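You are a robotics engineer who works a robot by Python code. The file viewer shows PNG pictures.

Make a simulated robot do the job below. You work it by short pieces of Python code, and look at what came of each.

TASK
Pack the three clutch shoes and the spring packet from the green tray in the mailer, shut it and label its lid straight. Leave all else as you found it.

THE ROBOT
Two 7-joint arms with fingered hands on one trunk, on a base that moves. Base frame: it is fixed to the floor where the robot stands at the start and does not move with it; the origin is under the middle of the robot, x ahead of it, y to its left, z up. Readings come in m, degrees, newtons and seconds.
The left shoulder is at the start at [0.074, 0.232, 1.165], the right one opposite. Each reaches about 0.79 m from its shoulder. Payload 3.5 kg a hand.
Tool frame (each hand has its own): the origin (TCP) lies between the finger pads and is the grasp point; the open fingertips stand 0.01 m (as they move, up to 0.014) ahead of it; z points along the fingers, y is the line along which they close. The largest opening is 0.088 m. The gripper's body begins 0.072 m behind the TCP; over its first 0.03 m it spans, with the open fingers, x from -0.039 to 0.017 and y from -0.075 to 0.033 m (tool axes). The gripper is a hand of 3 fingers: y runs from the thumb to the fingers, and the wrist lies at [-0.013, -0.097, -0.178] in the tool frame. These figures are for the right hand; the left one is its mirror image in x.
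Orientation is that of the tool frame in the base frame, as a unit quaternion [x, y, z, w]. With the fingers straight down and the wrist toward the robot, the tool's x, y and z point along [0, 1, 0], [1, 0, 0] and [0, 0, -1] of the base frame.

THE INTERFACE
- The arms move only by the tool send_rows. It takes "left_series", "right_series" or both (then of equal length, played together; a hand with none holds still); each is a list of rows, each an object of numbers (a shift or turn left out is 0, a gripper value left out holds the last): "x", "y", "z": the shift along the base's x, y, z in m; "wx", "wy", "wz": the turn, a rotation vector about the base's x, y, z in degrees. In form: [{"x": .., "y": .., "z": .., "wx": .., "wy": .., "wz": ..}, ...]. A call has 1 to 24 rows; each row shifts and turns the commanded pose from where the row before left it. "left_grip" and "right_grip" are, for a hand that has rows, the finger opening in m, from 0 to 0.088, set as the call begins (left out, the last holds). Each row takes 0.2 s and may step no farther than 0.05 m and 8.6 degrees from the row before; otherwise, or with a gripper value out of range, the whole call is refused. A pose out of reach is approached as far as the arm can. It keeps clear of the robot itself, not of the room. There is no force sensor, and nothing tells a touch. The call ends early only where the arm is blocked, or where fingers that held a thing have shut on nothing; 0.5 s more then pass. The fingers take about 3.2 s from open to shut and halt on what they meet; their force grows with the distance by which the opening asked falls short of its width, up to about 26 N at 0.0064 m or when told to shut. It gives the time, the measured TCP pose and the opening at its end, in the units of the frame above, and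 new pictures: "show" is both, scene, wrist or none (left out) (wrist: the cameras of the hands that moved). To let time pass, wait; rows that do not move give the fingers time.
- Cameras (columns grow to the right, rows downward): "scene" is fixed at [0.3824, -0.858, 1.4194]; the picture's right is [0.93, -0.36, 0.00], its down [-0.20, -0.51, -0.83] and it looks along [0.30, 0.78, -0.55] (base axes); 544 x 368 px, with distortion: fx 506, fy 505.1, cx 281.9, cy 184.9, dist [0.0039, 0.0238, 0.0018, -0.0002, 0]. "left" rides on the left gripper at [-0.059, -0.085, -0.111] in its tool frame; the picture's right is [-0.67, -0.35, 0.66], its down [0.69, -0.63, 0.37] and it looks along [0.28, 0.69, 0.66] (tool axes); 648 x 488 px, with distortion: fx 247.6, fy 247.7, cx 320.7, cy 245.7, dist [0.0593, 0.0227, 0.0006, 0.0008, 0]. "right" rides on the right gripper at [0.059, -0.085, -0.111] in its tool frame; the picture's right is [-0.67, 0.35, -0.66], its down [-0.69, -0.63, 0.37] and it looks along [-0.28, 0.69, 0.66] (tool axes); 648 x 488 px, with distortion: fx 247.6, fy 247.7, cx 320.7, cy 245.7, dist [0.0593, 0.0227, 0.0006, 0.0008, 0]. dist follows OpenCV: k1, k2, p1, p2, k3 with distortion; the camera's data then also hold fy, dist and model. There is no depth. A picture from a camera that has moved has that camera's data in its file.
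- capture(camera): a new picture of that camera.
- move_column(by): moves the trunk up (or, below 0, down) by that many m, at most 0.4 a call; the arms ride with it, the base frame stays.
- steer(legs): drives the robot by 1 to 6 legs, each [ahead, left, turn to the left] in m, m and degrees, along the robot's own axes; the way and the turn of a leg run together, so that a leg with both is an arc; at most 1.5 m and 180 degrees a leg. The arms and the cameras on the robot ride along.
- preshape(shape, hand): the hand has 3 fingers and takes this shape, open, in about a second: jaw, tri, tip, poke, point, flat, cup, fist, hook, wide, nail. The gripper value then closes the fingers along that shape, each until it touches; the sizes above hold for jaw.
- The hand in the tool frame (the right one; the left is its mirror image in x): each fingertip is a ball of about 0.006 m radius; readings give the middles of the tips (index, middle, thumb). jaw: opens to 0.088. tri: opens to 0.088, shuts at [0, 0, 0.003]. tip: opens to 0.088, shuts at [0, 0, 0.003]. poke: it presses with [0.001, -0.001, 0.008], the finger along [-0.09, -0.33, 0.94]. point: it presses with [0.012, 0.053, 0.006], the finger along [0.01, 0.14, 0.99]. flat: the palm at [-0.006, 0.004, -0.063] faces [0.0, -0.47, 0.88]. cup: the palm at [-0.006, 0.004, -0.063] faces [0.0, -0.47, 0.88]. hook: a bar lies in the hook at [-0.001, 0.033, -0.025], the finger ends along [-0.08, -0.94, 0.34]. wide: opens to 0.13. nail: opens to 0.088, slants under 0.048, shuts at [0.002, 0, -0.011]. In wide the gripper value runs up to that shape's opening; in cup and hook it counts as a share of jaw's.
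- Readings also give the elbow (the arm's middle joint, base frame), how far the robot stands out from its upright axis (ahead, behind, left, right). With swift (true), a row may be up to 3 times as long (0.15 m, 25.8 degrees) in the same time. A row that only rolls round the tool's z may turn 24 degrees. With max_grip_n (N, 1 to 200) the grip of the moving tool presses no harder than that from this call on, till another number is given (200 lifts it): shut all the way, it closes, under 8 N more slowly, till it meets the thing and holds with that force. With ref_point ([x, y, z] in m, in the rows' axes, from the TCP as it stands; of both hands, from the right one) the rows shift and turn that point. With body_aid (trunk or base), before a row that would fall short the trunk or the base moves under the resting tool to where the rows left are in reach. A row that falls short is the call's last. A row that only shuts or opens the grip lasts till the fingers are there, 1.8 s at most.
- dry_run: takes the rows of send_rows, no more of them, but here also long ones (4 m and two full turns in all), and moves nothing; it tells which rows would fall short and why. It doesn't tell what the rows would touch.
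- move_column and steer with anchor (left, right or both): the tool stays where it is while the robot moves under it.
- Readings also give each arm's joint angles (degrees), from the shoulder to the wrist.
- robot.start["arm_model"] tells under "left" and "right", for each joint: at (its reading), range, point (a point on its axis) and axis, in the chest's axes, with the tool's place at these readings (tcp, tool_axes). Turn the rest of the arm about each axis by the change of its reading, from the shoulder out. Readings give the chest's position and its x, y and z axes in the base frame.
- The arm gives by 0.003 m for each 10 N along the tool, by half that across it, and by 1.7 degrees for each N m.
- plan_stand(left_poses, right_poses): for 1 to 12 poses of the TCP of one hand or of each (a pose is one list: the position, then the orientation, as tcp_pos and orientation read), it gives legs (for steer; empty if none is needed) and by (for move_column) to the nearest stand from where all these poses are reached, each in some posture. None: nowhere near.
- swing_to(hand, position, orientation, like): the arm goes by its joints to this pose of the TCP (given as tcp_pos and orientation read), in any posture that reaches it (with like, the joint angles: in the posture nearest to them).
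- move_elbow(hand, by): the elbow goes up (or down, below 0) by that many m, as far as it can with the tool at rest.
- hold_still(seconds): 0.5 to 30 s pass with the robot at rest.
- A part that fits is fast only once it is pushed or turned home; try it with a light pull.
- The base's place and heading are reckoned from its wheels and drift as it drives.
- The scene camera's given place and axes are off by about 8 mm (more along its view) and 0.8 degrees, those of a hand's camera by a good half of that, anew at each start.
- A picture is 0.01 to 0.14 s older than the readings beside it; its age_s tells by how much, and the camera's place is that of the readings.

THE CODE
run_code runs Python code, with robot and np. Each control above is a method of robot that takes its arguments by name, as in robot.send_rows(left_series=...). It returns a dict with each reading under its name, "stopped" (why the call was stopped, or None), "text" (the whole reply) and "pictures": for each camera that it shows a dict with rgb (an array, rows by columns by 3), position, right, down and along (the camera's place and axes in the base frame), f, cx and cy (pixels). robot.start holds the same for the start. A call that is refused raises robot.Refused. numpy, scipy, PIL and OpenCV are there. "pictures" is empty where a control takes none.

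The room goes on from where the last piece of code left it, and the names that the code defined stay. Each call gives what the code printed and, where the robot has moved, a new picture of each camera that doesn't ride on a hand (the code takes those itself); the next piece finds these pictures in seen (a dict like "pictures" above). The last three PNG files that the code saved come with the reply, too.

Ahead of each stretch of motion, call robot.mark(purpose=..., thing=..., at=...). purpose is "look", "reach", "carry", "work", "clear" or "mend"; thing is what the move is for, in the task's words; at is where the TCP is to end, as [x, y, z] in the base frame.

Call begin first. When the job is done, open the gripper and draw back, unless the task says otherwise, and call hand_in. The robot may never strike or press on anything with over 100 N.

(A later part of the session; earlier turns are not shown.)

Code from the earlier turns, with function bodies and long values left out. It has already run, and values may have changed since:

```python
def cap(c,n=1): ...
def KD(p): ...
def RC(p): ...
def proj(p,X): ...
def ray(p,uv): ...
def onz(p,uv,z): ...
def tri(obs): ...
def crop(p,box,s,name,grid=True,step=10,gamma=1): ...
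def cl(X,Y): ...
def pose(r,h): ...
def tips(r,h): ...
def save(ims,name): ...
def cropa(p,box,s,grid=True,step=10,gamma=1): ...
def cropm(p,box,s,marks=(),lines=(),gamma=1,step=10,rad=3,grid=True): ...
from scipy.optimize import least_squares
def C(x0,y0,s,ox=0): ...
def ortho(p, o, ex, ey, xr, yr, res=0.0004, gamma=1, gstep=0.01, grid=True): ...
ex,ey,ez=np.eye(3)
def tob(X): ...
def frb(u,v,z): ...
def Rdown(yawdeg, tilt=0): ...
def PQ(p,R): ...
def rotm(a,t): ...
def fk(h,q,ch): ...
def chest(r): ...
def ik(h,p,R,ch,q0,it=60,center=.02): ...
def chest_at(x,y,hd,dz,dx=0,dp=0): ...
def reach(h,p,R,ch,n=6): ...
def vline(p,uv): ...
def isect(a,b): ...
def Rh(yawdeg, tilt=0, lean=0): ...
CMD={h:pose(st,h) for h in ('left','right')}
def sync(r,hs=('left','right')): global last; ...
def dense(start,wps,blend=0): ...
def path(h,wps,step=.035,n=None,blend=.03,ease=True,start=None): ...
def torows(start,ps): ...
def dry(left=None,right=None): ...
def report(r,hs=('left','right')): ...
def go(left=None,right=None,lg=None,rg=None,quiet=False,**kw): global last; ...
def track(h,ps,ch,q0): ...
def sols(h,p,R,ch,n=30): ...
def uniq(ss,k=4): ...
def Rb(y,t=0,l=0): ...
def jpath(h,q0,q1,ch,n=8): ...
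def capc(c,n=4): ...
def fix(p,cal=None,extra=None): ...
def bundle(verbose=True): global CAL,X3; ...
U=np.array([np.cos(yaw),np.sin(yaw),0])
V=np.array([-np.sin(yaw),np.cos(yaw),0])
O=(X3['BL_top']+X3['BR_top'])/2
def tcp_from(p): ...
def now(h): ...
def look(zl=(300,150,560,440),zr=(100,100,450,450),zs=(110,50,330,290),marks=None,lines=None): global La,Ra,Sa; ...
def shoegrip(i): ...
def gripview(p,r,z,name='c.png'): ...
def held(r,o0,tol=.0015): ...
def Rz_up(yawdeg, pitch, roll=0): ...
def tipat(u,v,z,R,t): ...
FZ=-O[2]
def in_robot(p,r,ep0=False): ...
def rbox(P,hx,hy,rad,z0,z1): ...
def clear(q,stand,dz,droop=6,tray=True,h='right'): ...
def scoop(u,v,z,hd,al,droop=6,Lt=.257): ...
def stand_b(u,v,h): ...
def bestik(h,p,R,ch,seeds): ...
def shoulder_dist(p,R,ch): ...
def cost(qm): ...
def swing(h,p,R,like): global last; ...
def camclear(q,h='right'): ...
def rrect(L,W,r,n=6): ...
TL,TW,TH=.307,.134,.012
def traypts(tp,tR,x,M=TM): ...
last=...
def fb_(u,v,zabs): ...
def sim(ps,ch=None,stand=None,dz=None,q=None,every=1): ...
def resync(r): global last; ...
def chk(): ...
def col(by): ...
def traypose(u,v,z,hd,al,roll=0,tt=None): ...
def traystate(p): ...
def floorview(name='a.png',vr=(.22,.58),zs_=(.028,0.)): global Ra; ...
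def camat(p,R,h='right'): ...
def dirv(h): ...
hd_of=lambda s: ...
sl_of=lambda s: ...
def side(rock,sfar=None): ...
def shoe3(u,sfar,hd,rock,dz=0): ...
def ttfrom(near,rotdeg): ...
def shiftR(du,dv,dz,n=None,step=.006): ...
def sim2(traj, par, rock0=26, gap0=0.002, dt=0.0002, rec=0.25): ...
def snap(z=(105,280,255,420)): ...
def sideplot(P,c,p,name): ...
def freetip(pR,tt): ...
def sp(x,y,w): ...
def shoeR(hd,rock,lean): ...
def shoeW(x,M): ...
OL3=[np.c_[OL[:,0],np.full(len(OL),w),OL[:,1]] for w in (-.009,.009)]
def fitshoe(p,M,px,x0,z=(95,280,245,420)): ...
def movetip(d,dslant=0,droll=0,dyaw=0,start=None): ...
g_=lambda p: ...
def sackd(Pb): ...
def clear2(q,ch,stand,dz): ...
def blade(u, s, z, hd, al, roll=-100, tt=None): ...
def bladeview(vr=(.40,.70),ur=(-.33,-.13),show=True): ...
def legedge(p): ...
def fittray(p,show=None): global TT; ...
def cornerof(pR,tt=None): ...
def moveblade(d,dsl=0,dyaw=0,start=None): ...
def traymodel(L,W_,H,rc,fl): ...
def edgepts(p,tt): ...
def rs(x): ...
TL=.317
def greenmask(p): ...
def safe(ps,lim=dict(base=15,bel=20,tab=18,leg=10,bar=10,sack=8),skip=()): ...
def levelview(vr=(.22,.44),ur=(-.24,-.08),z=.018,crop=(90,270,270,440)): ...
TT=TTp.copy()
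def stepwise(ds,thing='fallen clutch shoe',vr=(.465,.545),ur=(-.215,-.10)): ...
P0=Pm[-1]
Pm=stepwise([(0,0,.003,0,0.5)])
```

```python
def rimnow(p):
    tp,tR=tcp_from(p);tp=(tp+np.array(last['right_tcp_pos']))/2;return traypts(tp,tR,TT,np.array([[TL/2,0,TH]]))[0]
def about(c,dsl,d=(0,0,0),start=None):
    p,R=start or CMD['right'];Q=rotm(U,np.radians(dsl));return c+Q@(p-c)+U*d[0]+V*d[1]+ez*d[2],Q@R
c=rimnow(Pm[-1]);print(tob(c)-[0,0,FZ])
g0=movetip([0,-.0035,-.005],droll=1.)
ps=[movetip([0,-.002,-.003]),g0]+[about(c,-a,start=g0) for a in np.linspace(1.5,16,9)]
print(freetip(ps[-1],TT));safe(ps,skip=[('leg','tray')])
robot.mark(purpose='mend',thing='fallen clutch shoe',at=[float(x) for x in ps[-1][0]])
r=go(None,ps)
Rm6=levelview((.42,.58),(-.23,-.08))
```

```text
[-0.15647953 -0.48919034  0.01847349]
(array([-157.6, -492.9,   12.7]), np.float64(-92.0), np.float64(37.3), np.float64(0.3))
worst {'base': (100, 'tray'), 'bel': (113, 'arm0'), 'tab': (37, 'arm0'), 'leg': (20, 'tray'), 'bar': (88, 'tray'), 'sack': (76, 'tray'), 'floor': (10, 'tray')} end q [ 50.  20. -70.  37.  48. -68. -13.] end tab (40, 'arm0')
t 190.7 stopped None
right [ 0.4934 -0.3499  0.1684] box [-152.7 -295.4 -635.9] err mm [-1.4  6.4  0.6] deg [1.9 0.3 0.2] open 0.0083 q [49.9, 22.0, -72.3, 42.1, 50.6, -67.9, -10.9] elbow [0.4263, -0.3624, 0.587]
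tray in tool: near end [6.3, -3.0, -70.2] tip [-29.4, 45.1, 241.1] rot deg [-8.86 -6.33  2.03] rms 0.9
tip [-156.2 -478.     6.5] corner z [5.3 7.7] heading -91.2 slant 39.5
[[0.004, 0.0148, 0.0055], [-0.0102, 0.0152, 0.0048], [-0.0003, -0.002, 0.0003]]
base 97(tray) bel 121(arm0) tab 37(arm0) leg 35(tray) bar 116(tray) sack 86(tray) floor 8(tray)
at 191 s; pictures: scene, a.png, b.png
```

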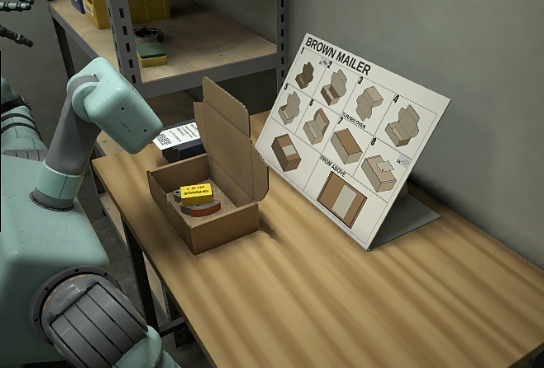

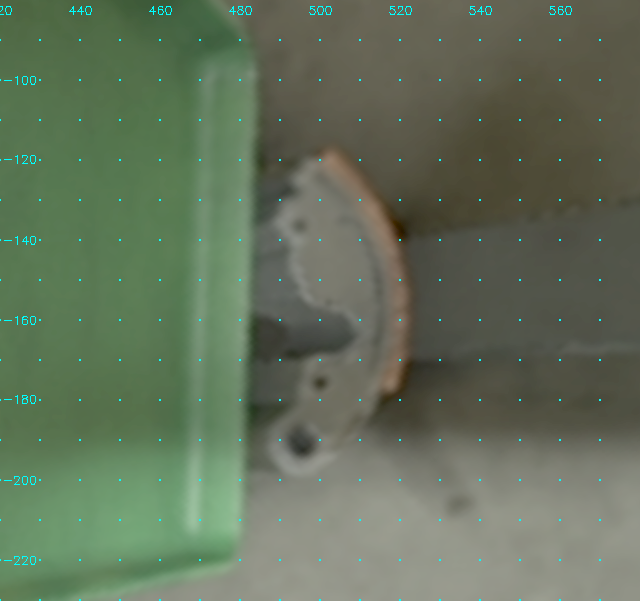

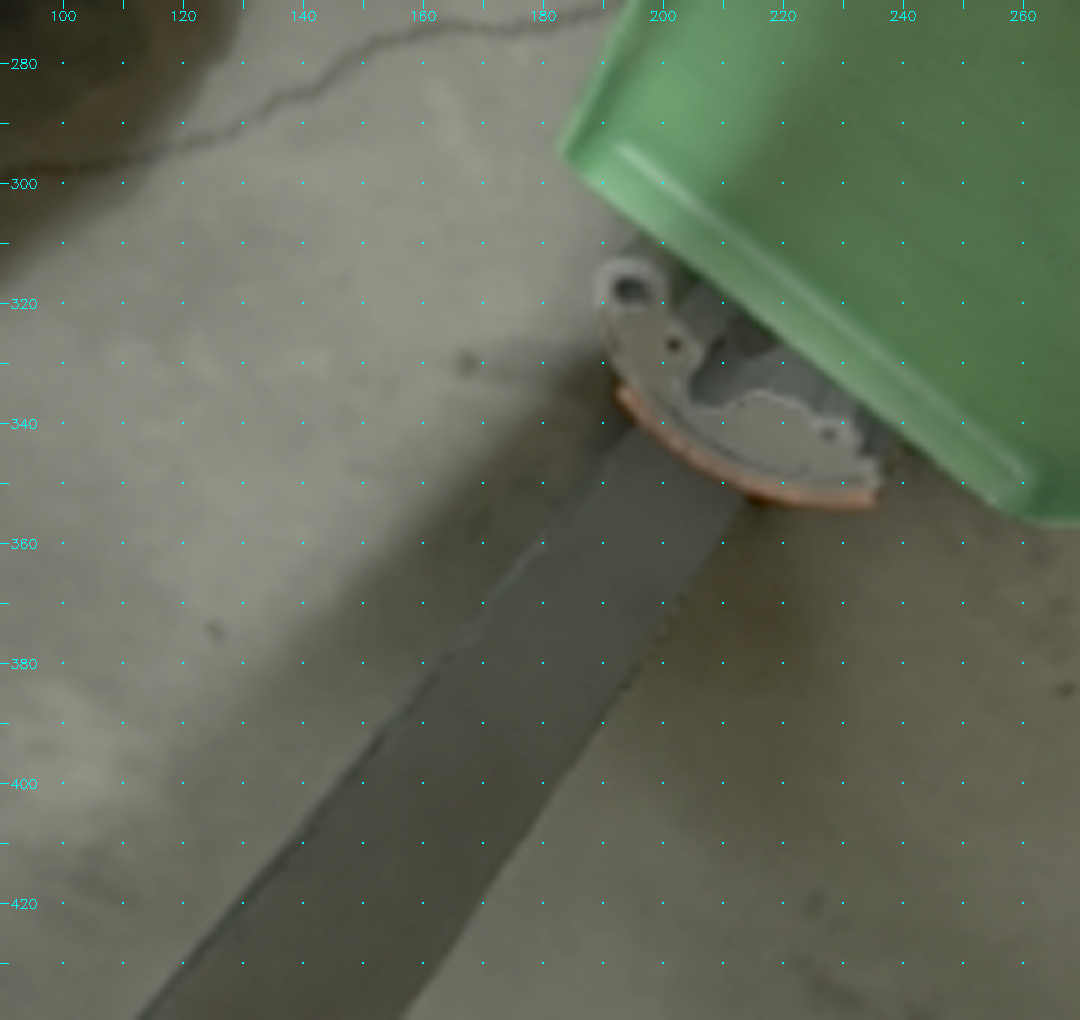

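```python
Pm=stepwise([(0,-.0075,.011,0,0.5),(0,0,.004)])
save(np.hstack([ortho(fix(p),O+ez*(FZ+.018),-V,U,(.475,.535),(-.21,-.11),.0001,gamma=.55) for p in Pm]),'a.png')
```

```text
worst {'base': (105, 'tray'), 'bel': (128, 'arm0'), 'tab': (37, 'arm0'), 'leg': (14, 'tray'), 'bar': (91, 'tray'), 'sack': (74, 'tray'), 'floor': (21, 'tray')} end q [ 49.  26. -71.  48.  50. -72.  -8.] end tab (38, 'arm0')
t 191.5 stopped None
right [ 0.4957 -0.3566  0.1788] box [-151.7 -302.4 -625.5] err mm [-0.5  7.   0. ] deg [2.3 0.6 0.3] open 0.0086 q [48.7, 26.7, -71.6, 50.4, 51.0, -71.2, -8.1] elbow [0.4297, -0.3869, 0.5942]
tray in tool: near end [6.2, -4.7, -69.6] tip [-29.7, 56.8, 239.3] rot deg [-11.3  -6.4   1.5] rms 0.84
tip [-155.8 -477.2    6.1] corner z [4.7 7.4] heading -91.1 slant 42.4
[[0.0038, 0.0173, 0.0049], [-0.0101, 0.0165, 0.0048], [-0.0003, -0.002, 0.0003]]
t 192.1 stopped None
right [ 0.4952 -0.3591  0.1836] box [-152.7 -304.7 -620.7] err mm [-1.   4.5  0.8] deg [ 2.2  0.4 -0.2] open 0.0086 q [48.4, 27.7, -71.3, 52.4, 51.1, -72.6, -6.9] elbow [0.4297, -0.3942, 0.5925]
tray in tool: near end [6.5, -5.4, -68.1] tip [-31.8, 62.1, 239.2] rot deg [-12.41  -6.86   1.33] rms 0.84
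tip [-155.2 -476.8    7.2] corner z [6.2 8.2] heading -91.0 slant 43.4
[[0.0042, 0.0185, 0.0044], [-0.0101, 0.0165, 0.0048], [0.0004, -0.0031, -0.0001]]
at 192 s; pictures: scene, a.png
```

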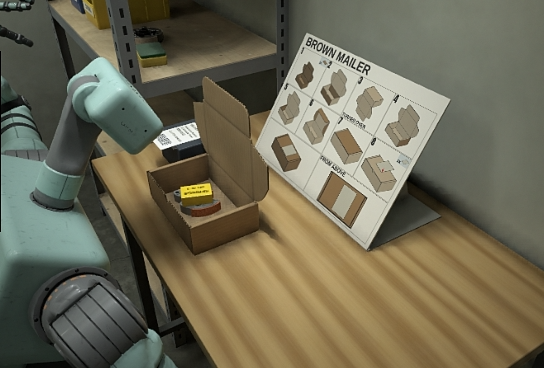

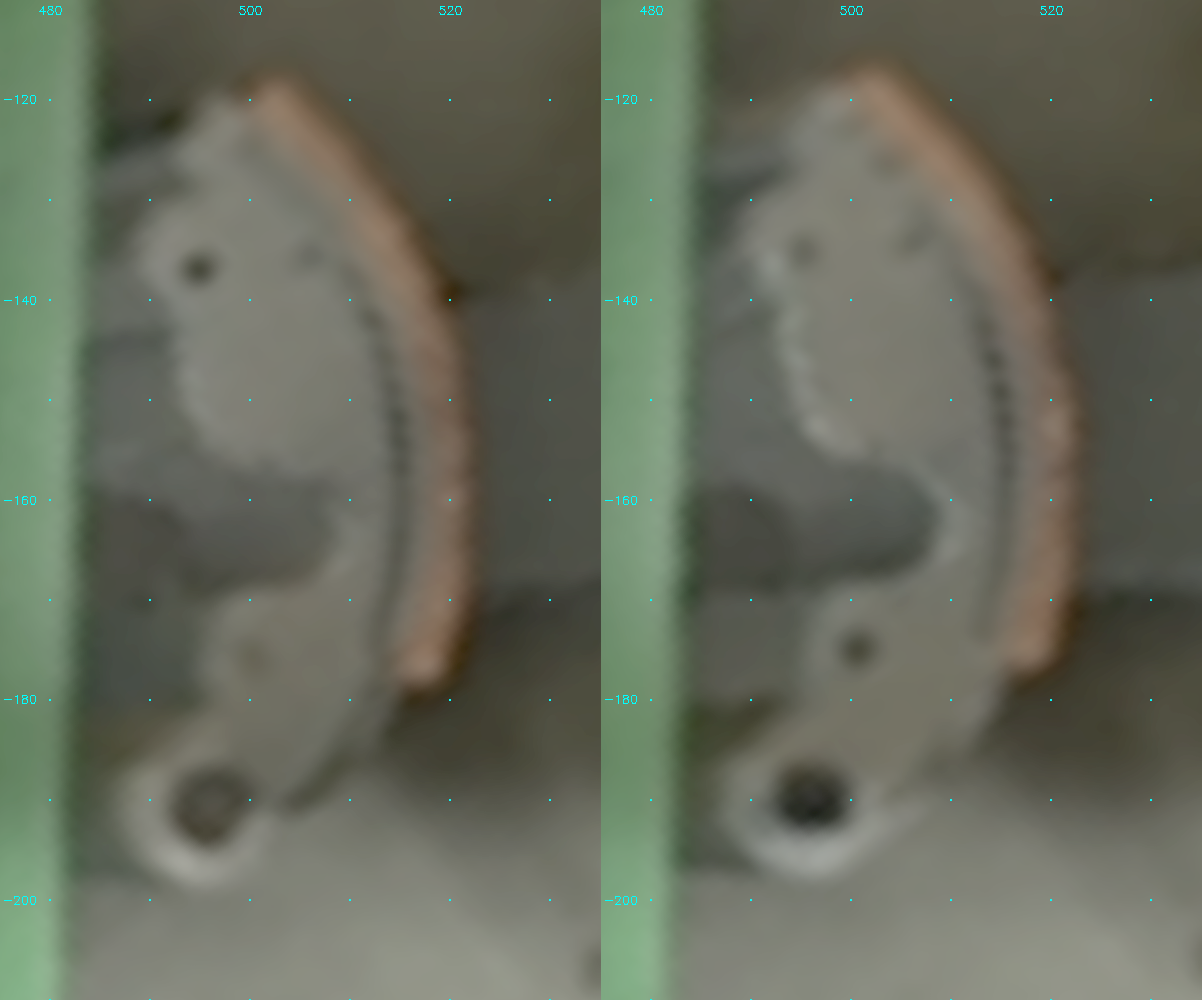

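```python
Pm=stepwise([(0,.0015,.002),(0,.0015,.002)])
save(np.hstack([ortho(fix(p),O+ez*(FZ+.018),-V,U,(.475,.535),(-.21,-.11),.0001,gamma=.55) for p in Pm]),'a.png')
```

```text
worst {'base': (105, 'tray'), 'bel': (135, 'arm0'), 'tab': (39, 'arm0'), 'leg': (25, 'tray'), 'bar': (104, 'tray'), 'sack': (81, 'tray'), 'floor': (13, 'tray')} end q [ 49.  26. -71.  51.  50. -75.  -6.] end tab (39, 'arm0')
t 192.6 stopped None
right [ 0.4944 -0.3588  0.1841] box [-153.4 -304.3 -620.2] err mm [-1.5  3.4 -0.7] deg [ 1.9  0.5 -0.3] open 0.0086 q [48.4, 27.8, -71.3, 52.7, 51.1, -73.2, -6.5] elbow [0.4297, -0.3942, 0.5925]
tray in tool: near end [6.5, -5.9, -68.0] tip [-31.9, 63.5, 239.0] rot deg [-12.76  -6.88   1.17] rms 0.81
tip [-155.8 -476.9    7.3] corner z [6.3 8.4] heading -90.9 slant 43.4
[[0.0042, 0.0185, 0.0044], [-0.0101, 0.0165, 0.0048], [0.0004, -0.0031, -0.0001]]
t 193.1 stopped None
right [ 0.4941 -0.3574  0.1866] box [-153.5 -302.8 -617.7] err mm [-1.5  3.3 -0.2] deg [ 1.7  0.4 -0.3] open 0.0085 q [48.3, 27.9, -71.2, 53.5, 51.2, -74.2, -5.9] elbow [0.4297, -0.3942, 0.5924]
tray in tool: near end [6.4, -5.8, -67.8] tip [-31.7, 62.6, 239.4] rot deg [-12.58  -6.82   1.33] rms 0.84
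tip [-156.2 -477.4   11.1] corner z [10.  12.2] heading -91.2 slant 43.0
[[0.0042, 0.0185, 0.0044], [-0.0101, 0.0165, 0.0048], [0.0004, -0.0031, -0.0001]]
at 193 s; pictures: scene, a.png
```

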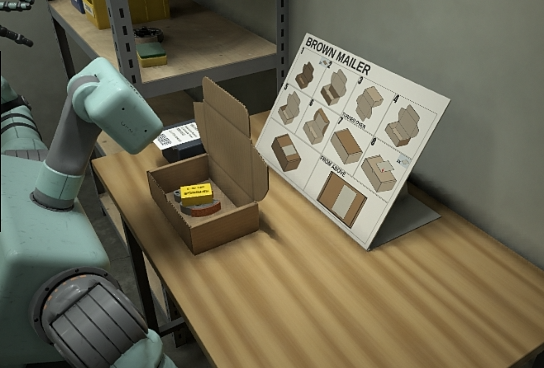

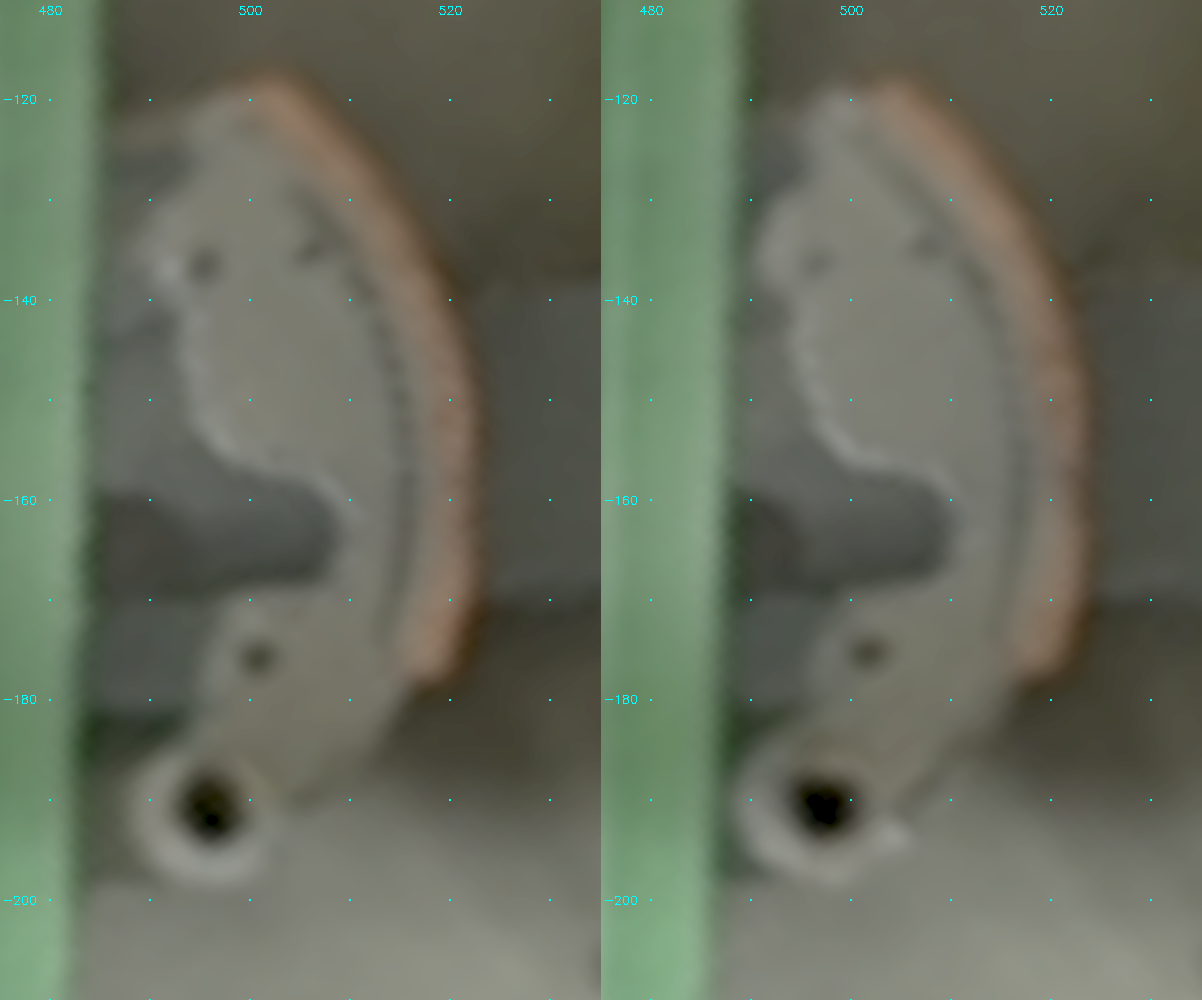

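```python
P0=Pm[-1]
Pm=stepwise([(0,.0005,.0018)])
save(np.hstack([ortho(fix(p),O+ez*(FZ+.018),-V,U,(.475,.535),(-.21,-.11),.0001,gamma=.55) for p in (P0,Pm[0])]),'a.png')
save(cropm(Pm[0],(120,80,520,420),3,(),(),gamma=.6,step=50),'b.png')
```

```text
worst {'base': (105, 'tray'), 'bel': (137, 'arm0'), 'tab': (39, 'arm0'), 'leg': (27, 'tray'), 'bar': (103, 'tray'), 'sack': (81, 'tray'), 'floor': (16, 'tray')} end q [ 49.  27. -71.  52.  51. -75.  -6.] end tab (39, 'arm0')
t 193.6 stopped None
right [ 0.4954 -0.356   0.1887] box [-151.9 -301.7 -615.6] err mm [-0.1  4.2  0.1] deg [ 1.6  0.3 -0.3] open 0.0085 q [48.3, 28.2, -71.1, 54.4, 51.3, -75.0, -5.2] elbow [0.4261, -0.3963, 0.5915]
tray in tool: near end [6.6, -5.6, -67.8] tip [-32.0, 62.3, 239.5] rot deg [-12.47  -6.91   1.22] rms 0.83
tip [-154.9 -477.    14.1] corner z [13.1 15.2] heading -90.9 slant 42.8
[[0.0042, 0.0185, 0.0044], [-0.0101, 0.0165, 0.0048], [0.0004, -0.0031, -0.0001]]
at 194 s; pictures: scene, a.png, b.png
```

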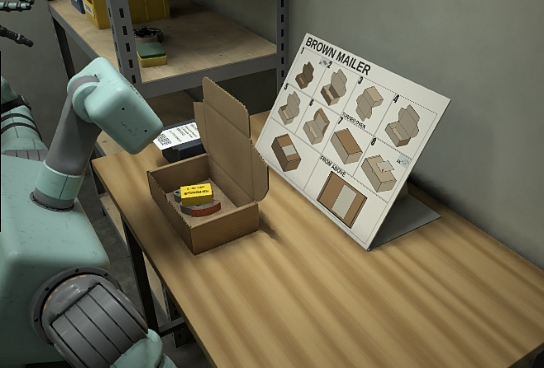

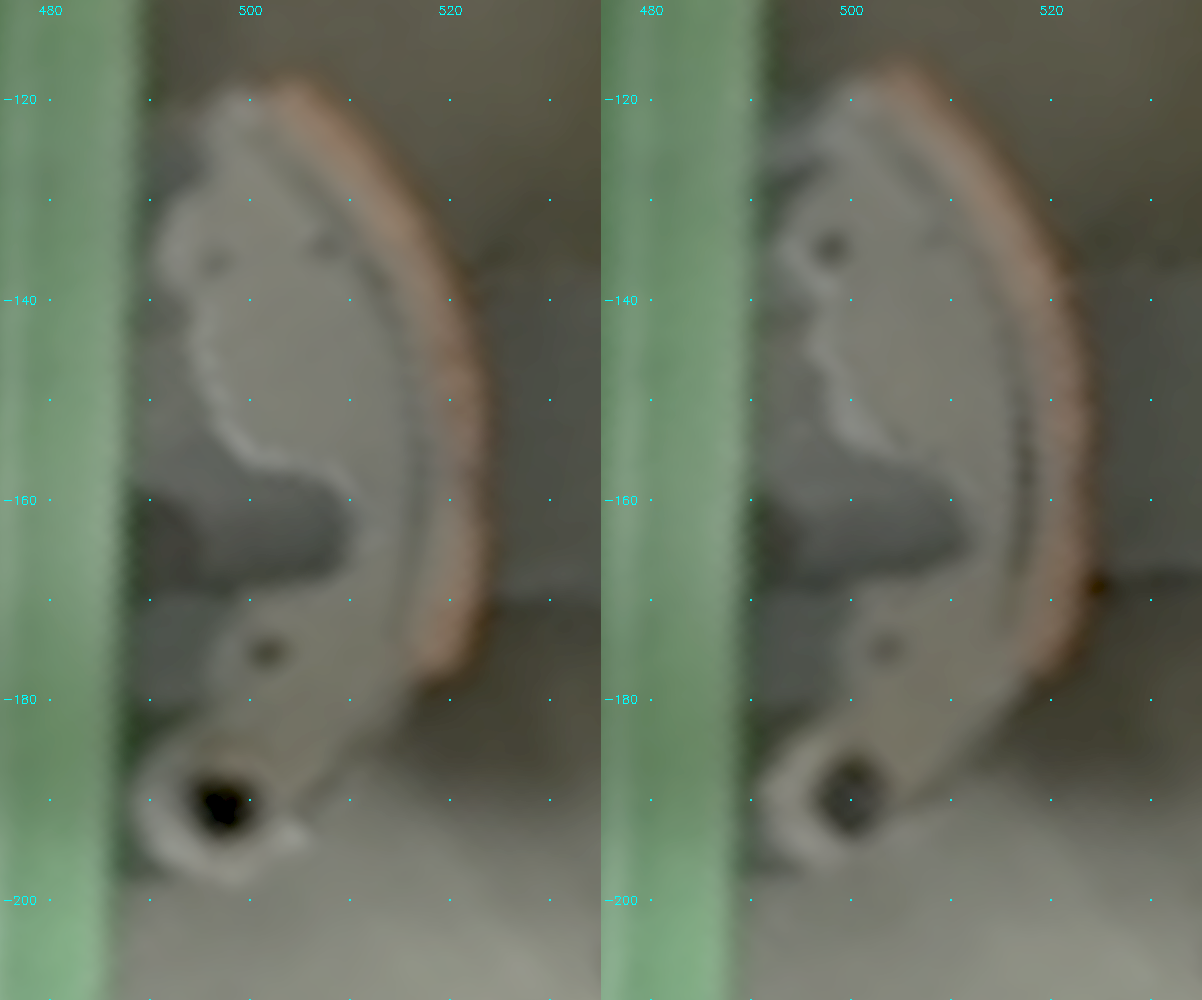

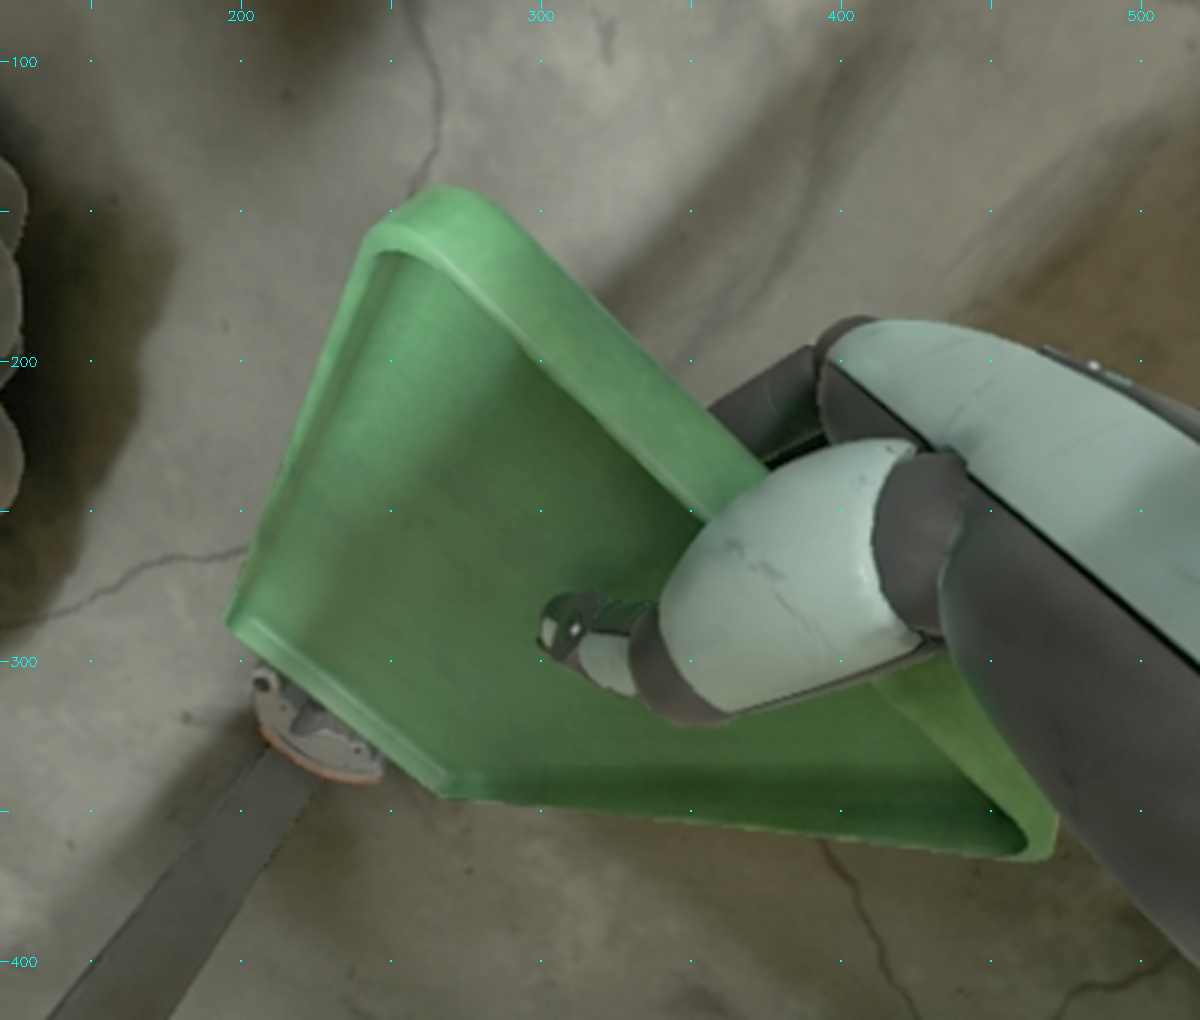

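```python
def tipstep(dsl,d,n=2):
    global Pl
    c=rimnow(Pl);ps=[about(c,dsl*k/n,np.array(d)*k/n) for k in range(1,n+1)]
    safe(ps,skip=[('leg','tray')]);robot.mark(purpose='mend',thing='fallen clutch shoe',at=[float(x) for x in ps[-1][0]])
    go(None,ps);P0=Pl;Pl=capc('right',10);fittray(Pl);traystate(Pl);print(last['right_fingertips'],'rim',((tob(rimnow(Pl))-[0,0,FZ])*1000).round(1))
    save(np.hstack([ortho(fix(p),O+ez*(FZ+.018),-V,U,(.475,.545),(-.21,-.11),.00011,gamma=.55) for p in (P0,Pl)]),'a.png')
Pl=Pm[-1]
tipstep(2.5,(0,0,.002))
```

```text
worst {'base': (108, 'tray'), 'bel': (145, 'arm0'), 'tab': (39, 'arm0'), 'leg': (27, 'tray'), 'bar': (99, 'tray'), 'sack': (79, 'tray'), 'floor': (17, 'tray')} end q [ 47.  32. -70.  59.  52. -75.  -6.] end tab (40, 'arm0')
t 194.4 stopped None
right [ 0.495  -0.3634  0.1987] box [-153.8 -308.9 -605.6] err mm [-2.   4.1  0.4] deg [ 1.3  0.  -0. ] open 0.0085 q [47.1, 32.8, -70.2, 61.5, 52.0, -75.3, -5.3] elbow [0.4319, -0.4209, 0.601]
tray in tool: near end [6.3, -5.7, -67.6] tip [-30.1, 62.6, 239.9] rot deg [-12.56  -6.45   1.8 ] rms 0.81
tip [-156.2 -476.6   17.1] corner z [16.5 17.7] heading -91.4 slant 45.1
[[0.0042, 0.0185, 0.0044], [-0.0101, 0.0165, 0.0048], [0.0004, -0.0031, -0.0001]] rim [-156.4 -486.5   24.1]
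at 194 s; pictures: scene, a.png
```

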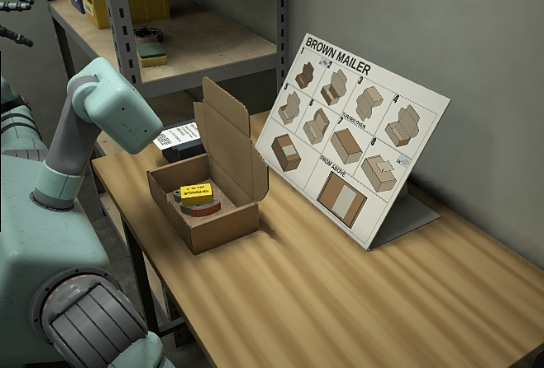

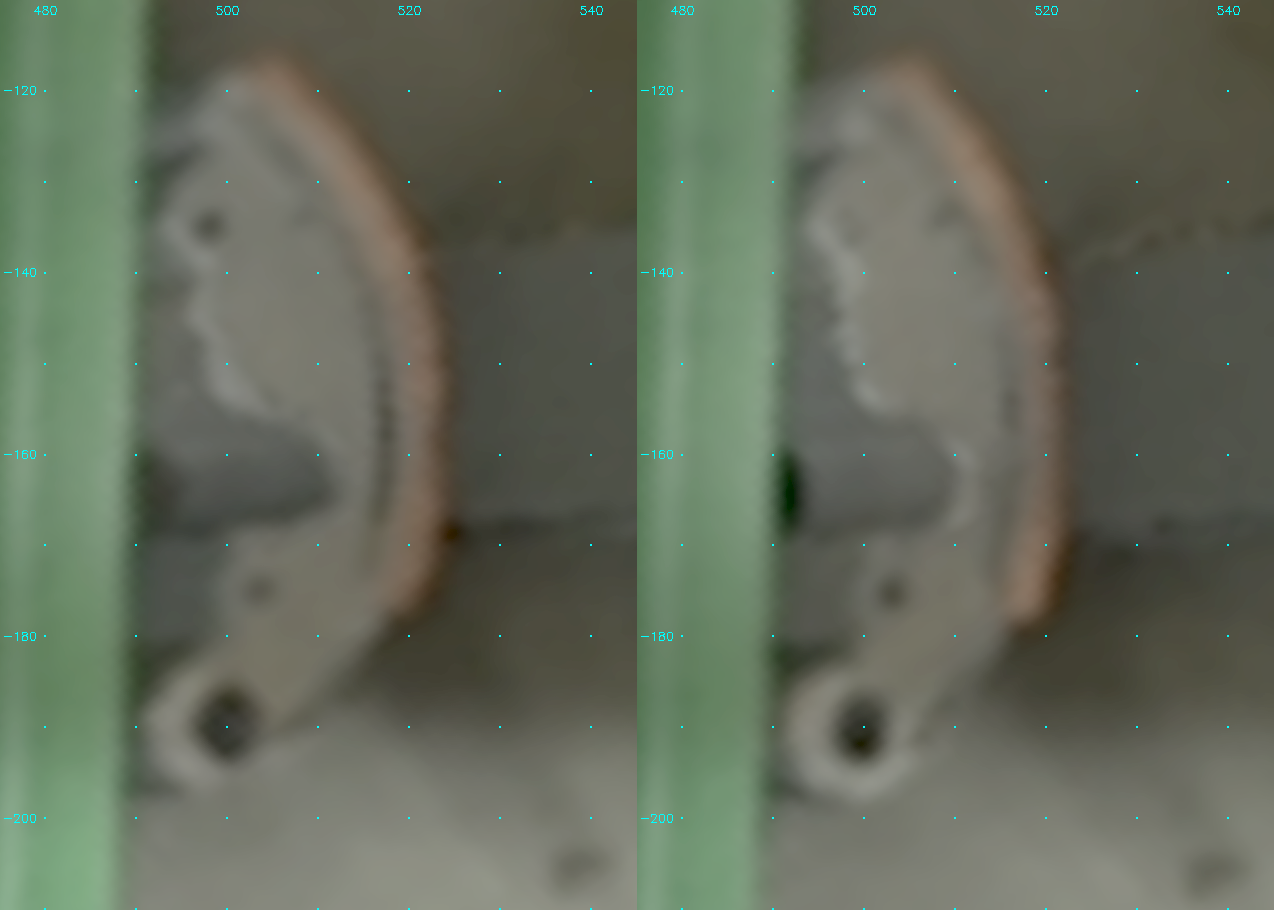

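```python
tipstep(1.5,(0,0,.003))
```

```text
worst {'base': (113, 'tray'), 'bel': (158, 'arm0'), 'tab': (40, 'arm0'), 'leg': (26, 'tray'), 'bar': (95, 'tray'), 'sack': (77, 'tray'), 'floor': (20, 'tray')} end q [ 47.  35. -69.  63.  53. -76.  -6.] end tab (40, 'arm0')
t 195.2 stopped None
right [ 0.4982 -0.3677  0.2063] box [-151.5 -313.8 -598. ] err mm [0.3 4.3 0.5] deg [ 1.5  0.2 -0.1] open 0.0085 q [46.4, 35.7, -69.5, 65.6, 53.2, -75.4, -5.9] elbow [0.4332, -0.4324, 0.6059]
tray in tool: near end [6.3, -5.6, -67.7] tip [-30.1, 62.0, 239.9] rot deg [-12.46  -6.44   1.8 ] rms 0.77
tip [-155.1 -477.4   20.5] corner z [19.6 21.5] heading -91.4 slant 46.6
[[0.0048, 0.0174, 0.0047], [-0.0101, 0.0165, 0.0048], [0.0004, -0.0031, -0.0001]] rim [-155.2 -487.4   27.3]
at 195 s; pictures: scene, a.png
```

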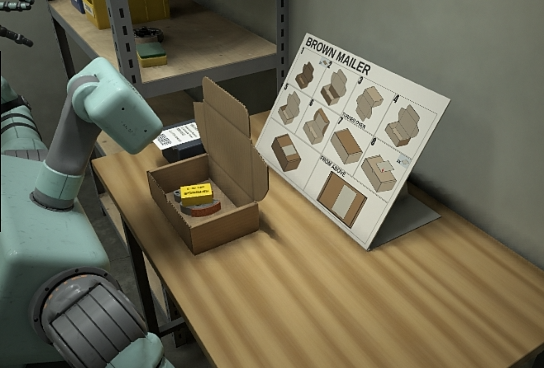

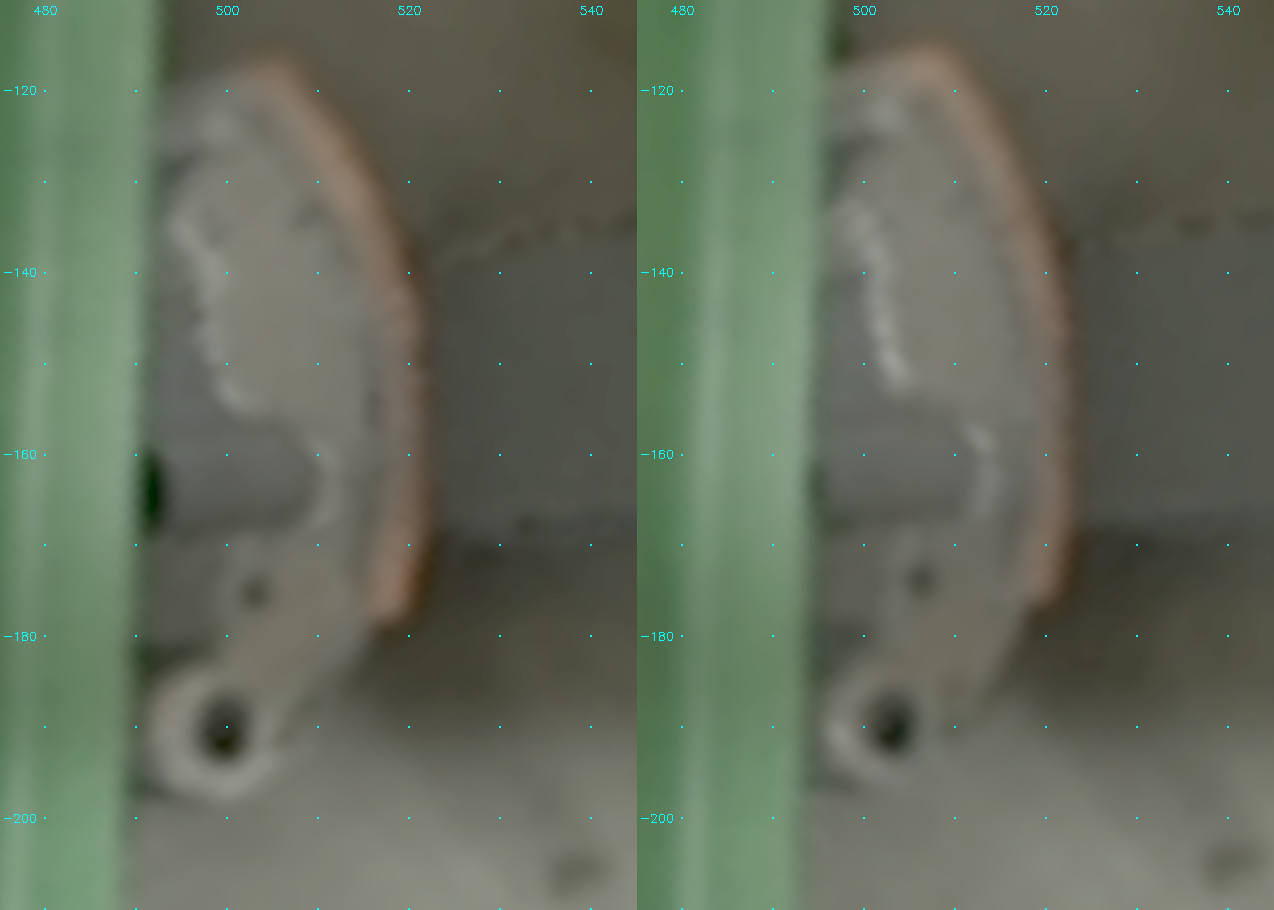

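```python
tipstep(7,(0,-.0015,.004),n=4)
```

```text
worst {'base': (121, 'tray'), 'bel': (170, 'h6'), 'tab': (39, 'arm0'), 'leg': (24, 'tray'), 'bar': (84, 'tray'), 'sack': (74, 'tray'), 'floor': (23, 'tray')} end q [ 44.  45. -66.  75.  57. -71. -12.] end tab (39, 'arm0')
t 196.4 stopped None
right [ 0.5032 -0.3941  0.2305] box [-151.8 -340.6 -573.8] err mm [0.4 2.  1.4] deg [0.7 0.1 0.1] open 0.005 q [43.9, 45.9, -67.0, 76.6, 57.1, -70.9, -11.4] elbow [0.4328, -0.4847, 0.6325]
tray in tool: near end [7.2, -2.8, -65.7] tip [-29.8, 26.9, 247.8] rot deg [-5.4  -6.72  0.11] rms 0.74
tip [-155.8 -510.5   48.7] corner z [46.3 51.2] heading -89.6 slant 46.0
[[0.0048, 0.0114, 0.0038], [-0.0087, 0.0109, 0.0038], [0.0009, -0.0015, 0.0009]] rim [-155.5 -520.5   55.6]
at 197 s; pictures: scene, a.png
```

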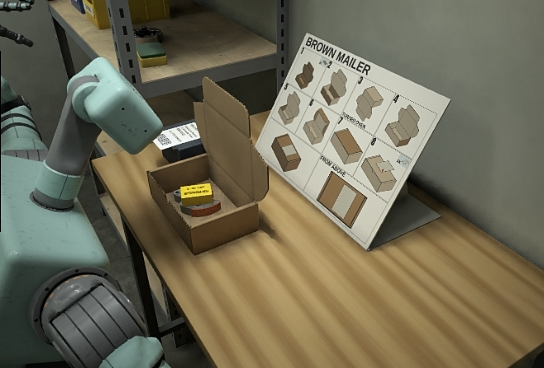

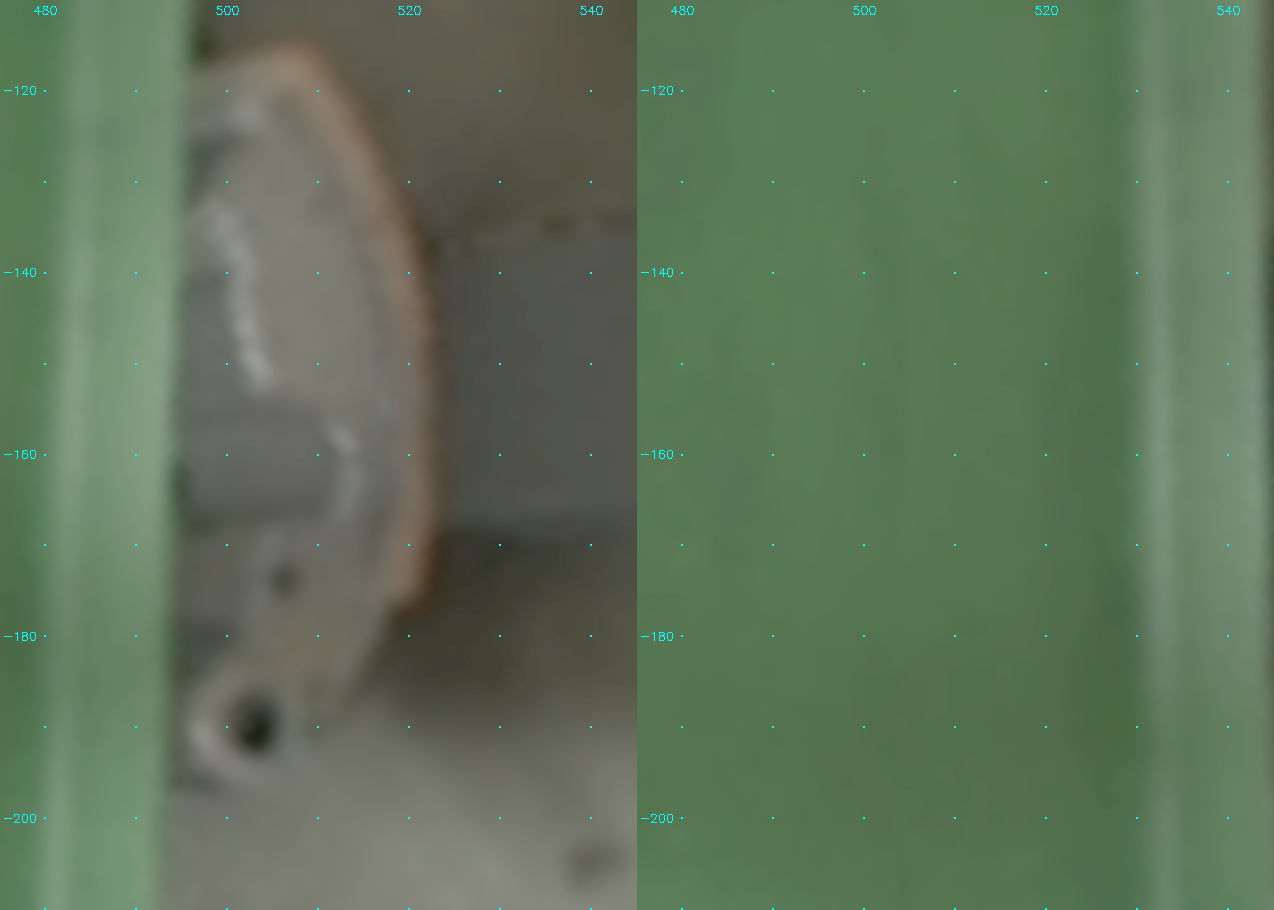

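```python
ps=path('right',[movetip([0,.018,-.012],droll=1),movetip([0,.075,-.016],droll=3)],step=.016,blend=.005)
safe(ps,skip=[('leg','tray')]);robot.mark(purpose='mend',thing='fallen clutch shoe',at=[float(x) for x in ps[-1][0]])
go(None,ps)
Rn1=levelview((.40,.58),(-.25,-.06))
```

```text
worst {'base': (86, 'tray'), 'bel': (135, 'tray'), 'tab': (39, 'arm0'), 'leg': (4, 'tray'), 'bar': (67, 'tray'), 'sack': (67, 'tray'), 'floor': (33, 'tray')} end q [ 45.  34. -67.  70.  52. -75.  -3.] end tab (44, 'arm0')
t 198.1 stopped None
right [ 0.4861 -0.3217  0.2139] box [-154.2 -266.3 -590.4] err mm [-1.6  0.9  0.8] deg [-0.  -0.1  0.1] open 0.0027 q [46.4, 35.2, -69.4, 71.6, 52.7, -75.1, -1.2] elbow [0.432, -0.4342, 0.6076]
tray in tool: near end [7.1, -0.8, -64.9] tip [-30.2, 4.7, 249.8] rot deg [-0.91 -6.78 -1.44] rms 0.86
tip [-156.9 -454.7   50.6] corner z [48.9 52.2] heading -90.4 slant 40.8
[[0.0043, 0.0086, 0.0032], [-0.0092, 0.0083, 0.0018], [0.0003, -0.0039, 0.0021]]
base 85(tray) bel 133(tray) tab 40(arm0) leg 58(tray) bar 99(tray) sack 76(tray) floor 50(tray)
at 198 s; pictures: scene, a.png, b.png
```

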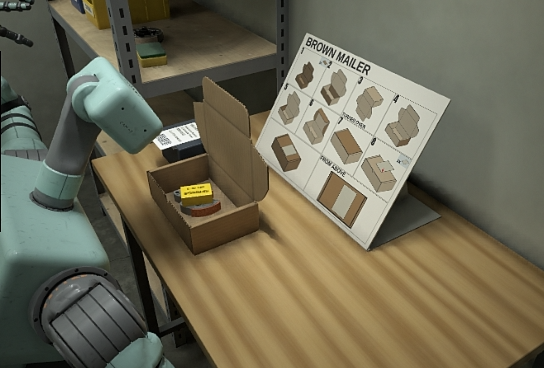

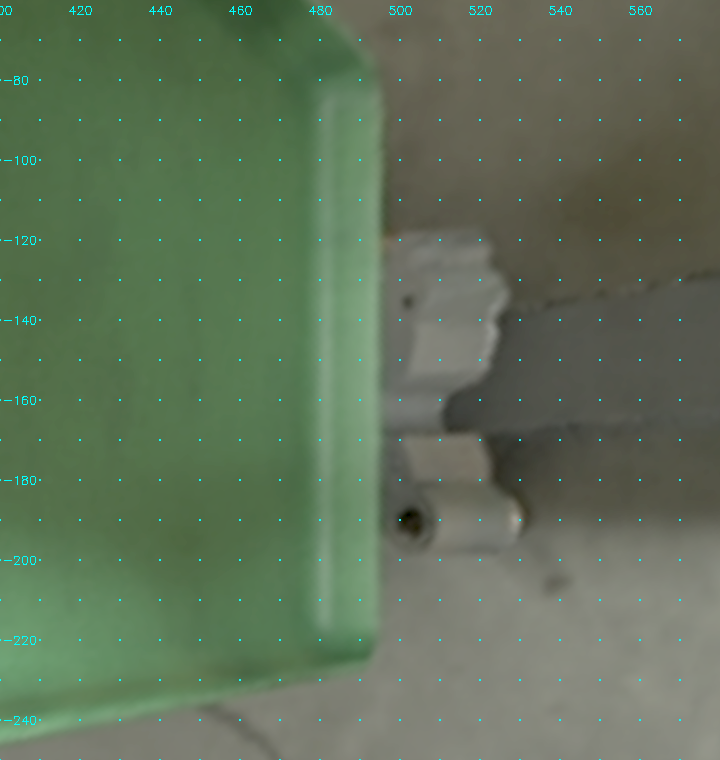

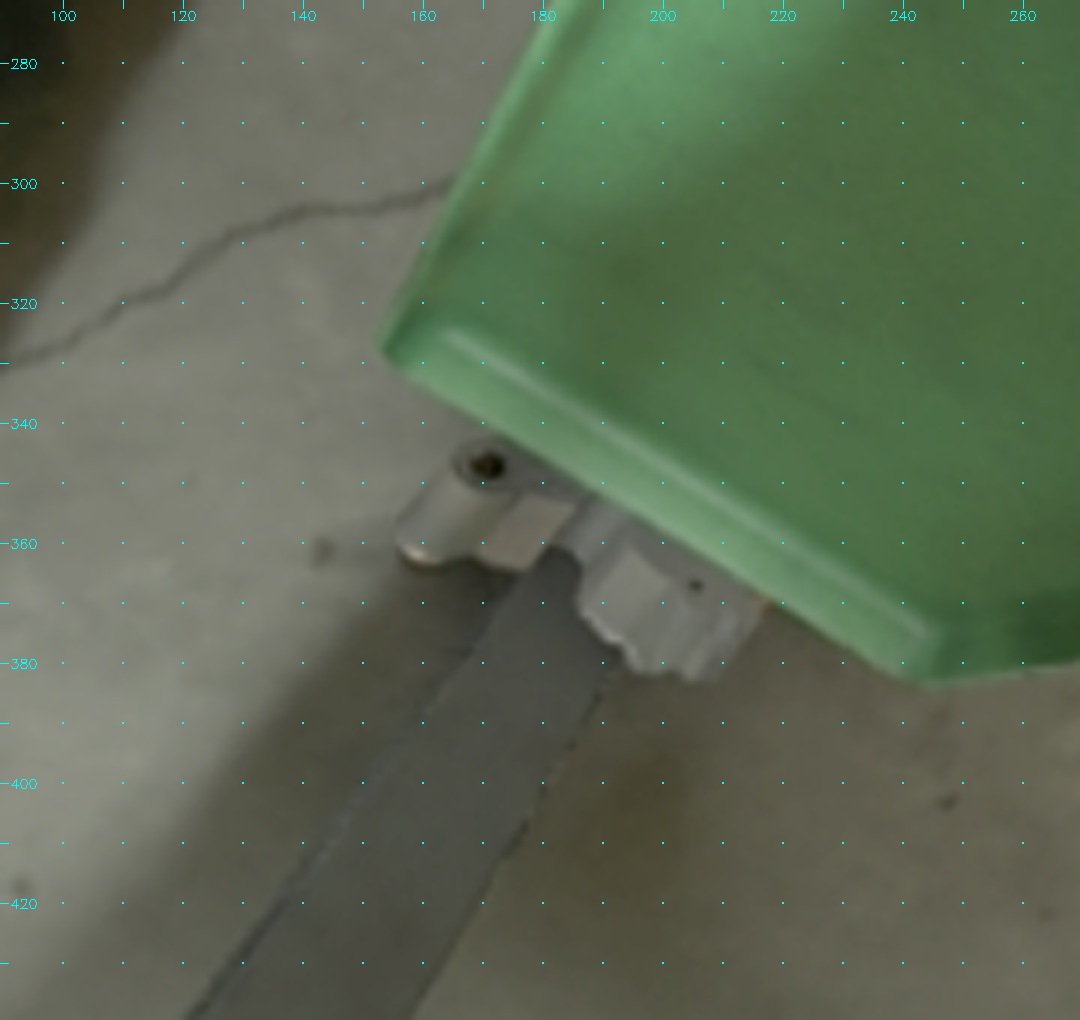

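```python
def rocker(u,v,hd,rock):
    # floor contact point (u,v); returns x for shoeW
    R=shoeR(hd,rock,0);c=fb_(u,v,.0545);o=c-R@np.array([0,0,.0545]);b=tob(o);return np.array([b[0],b[1],o[2],hd,rock,0])
def fitrocker(p,M,px,x0,z=(110,290,260,420)):
    f=fix(p);s_=least_squares(lambda x:np.r_[(proj(f,shoeW(rocker(*x),M))-px).ravel(),(x[3]-x0[3])*.1],x0,x_scale=[.001,.001,1,1]);print('rocker',s_.x.round(4).tolist(),s_.fun.round(1))
    Ls=[shoeW(rocker(*s_.x),m) for m in OL3];save(cropm(p,z,7,(),[proj(f,np.vstack([A,A[:1]])) for A in Ls],gamma=.6,step=10),'a.png');return s_.x
M=np.array([sp(416.6,28.3,.0095),sp(426,81.3,.009),sp(435.5,99.5,.009),sp(409,28,-.0095),sp(423,49,-.009)])
xr_=fitrocker(Rn1,M,np.array([(170.5,347),(205.5,367),(217.5,369.5),(158,362.5),(177,364.5)]),[-.156,-.507,0,-5])
def cornerpose(u,s,z,hd,al,roll=0,tt=None):
    p,R=traypose(0,0,0,hd,al,roll,tt);c=traypts(p,R,TT if tt is None else tt,np.array([[TL/2,TW/2,TH/2]]))[0];return p+fb_(u,-s,z)-c,R
for a in [(-.188,.485,.024,-110,50),(-.19,.54,.024,-110,50),(-.192,.575,.05,-108,55),(-.19,.575,.014,-108,55),(-.15,.47,.014,-108,60)]:
    pR=cornerpose(*a);q,e=ik('right',*pR,chest(last),np.array(last['right_joint angles'],float));print(a,q.round(),round(e,3),clear2(q,chest(last),last['robot x, y, heading'],chest(last)[0][2]-1.146))
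```

```text
rocker [-0.157, -0.5046, -3.0529, -2.8872] [ 0.4  0.9  0.1 -0.2  0.8  0.4 -0.9 -0.5 -0.3 -0.5  0.2]
(-0.188, 0.485, 0.024, -110, 50) [ 37.  46. -63.  79.  53. -58.   3.] 0.0 base 86(tray) bel 134(tray) tab 56(arm0) leg 40(tray) bar 101(tray) sack 12(tray) floor 20(tray)
(-0.19, 0.54, 0.024, -110, 50) [ 36.  51. -63.  76.  57. -51.  -5.] 0.0 base 127(tray) bel 175(tray) tab 55(arm0) leg 15(tray) bar 59(tray) sack -7(tray) floor 20(tray)
(-0.192, 0.575, 0.05, -108, 55) [ 32.  65. -63.  86.  63. -41. -16.] 0.0 base 180(tray) bel 217(tray) tab 54(arm0) leg 7(tray) bar 33(tray) sack -26(tray) floor 47(tray)
(-0.19, 0.575, 0.014, -108, 55) [ 34.  58. -66.  75.  65. -37. -23.] 0.0 base 171(tray) bel 217(tray) tab 55(arm0) leg 5(tray) bar 34(tray) sack -12(tray) floor 11(tray)
(-0.15, 0.47, 0.014, -108, 60) [ 36.  54. -62.  82.  62. -45. -13.] 0.0 base 124(tray) bel 166(tray) tab 52(arm0) leg 47(tray) bar 101(tray) sack 42(tray) floor 11(tray)
at 198 s; pictures: a.png
```

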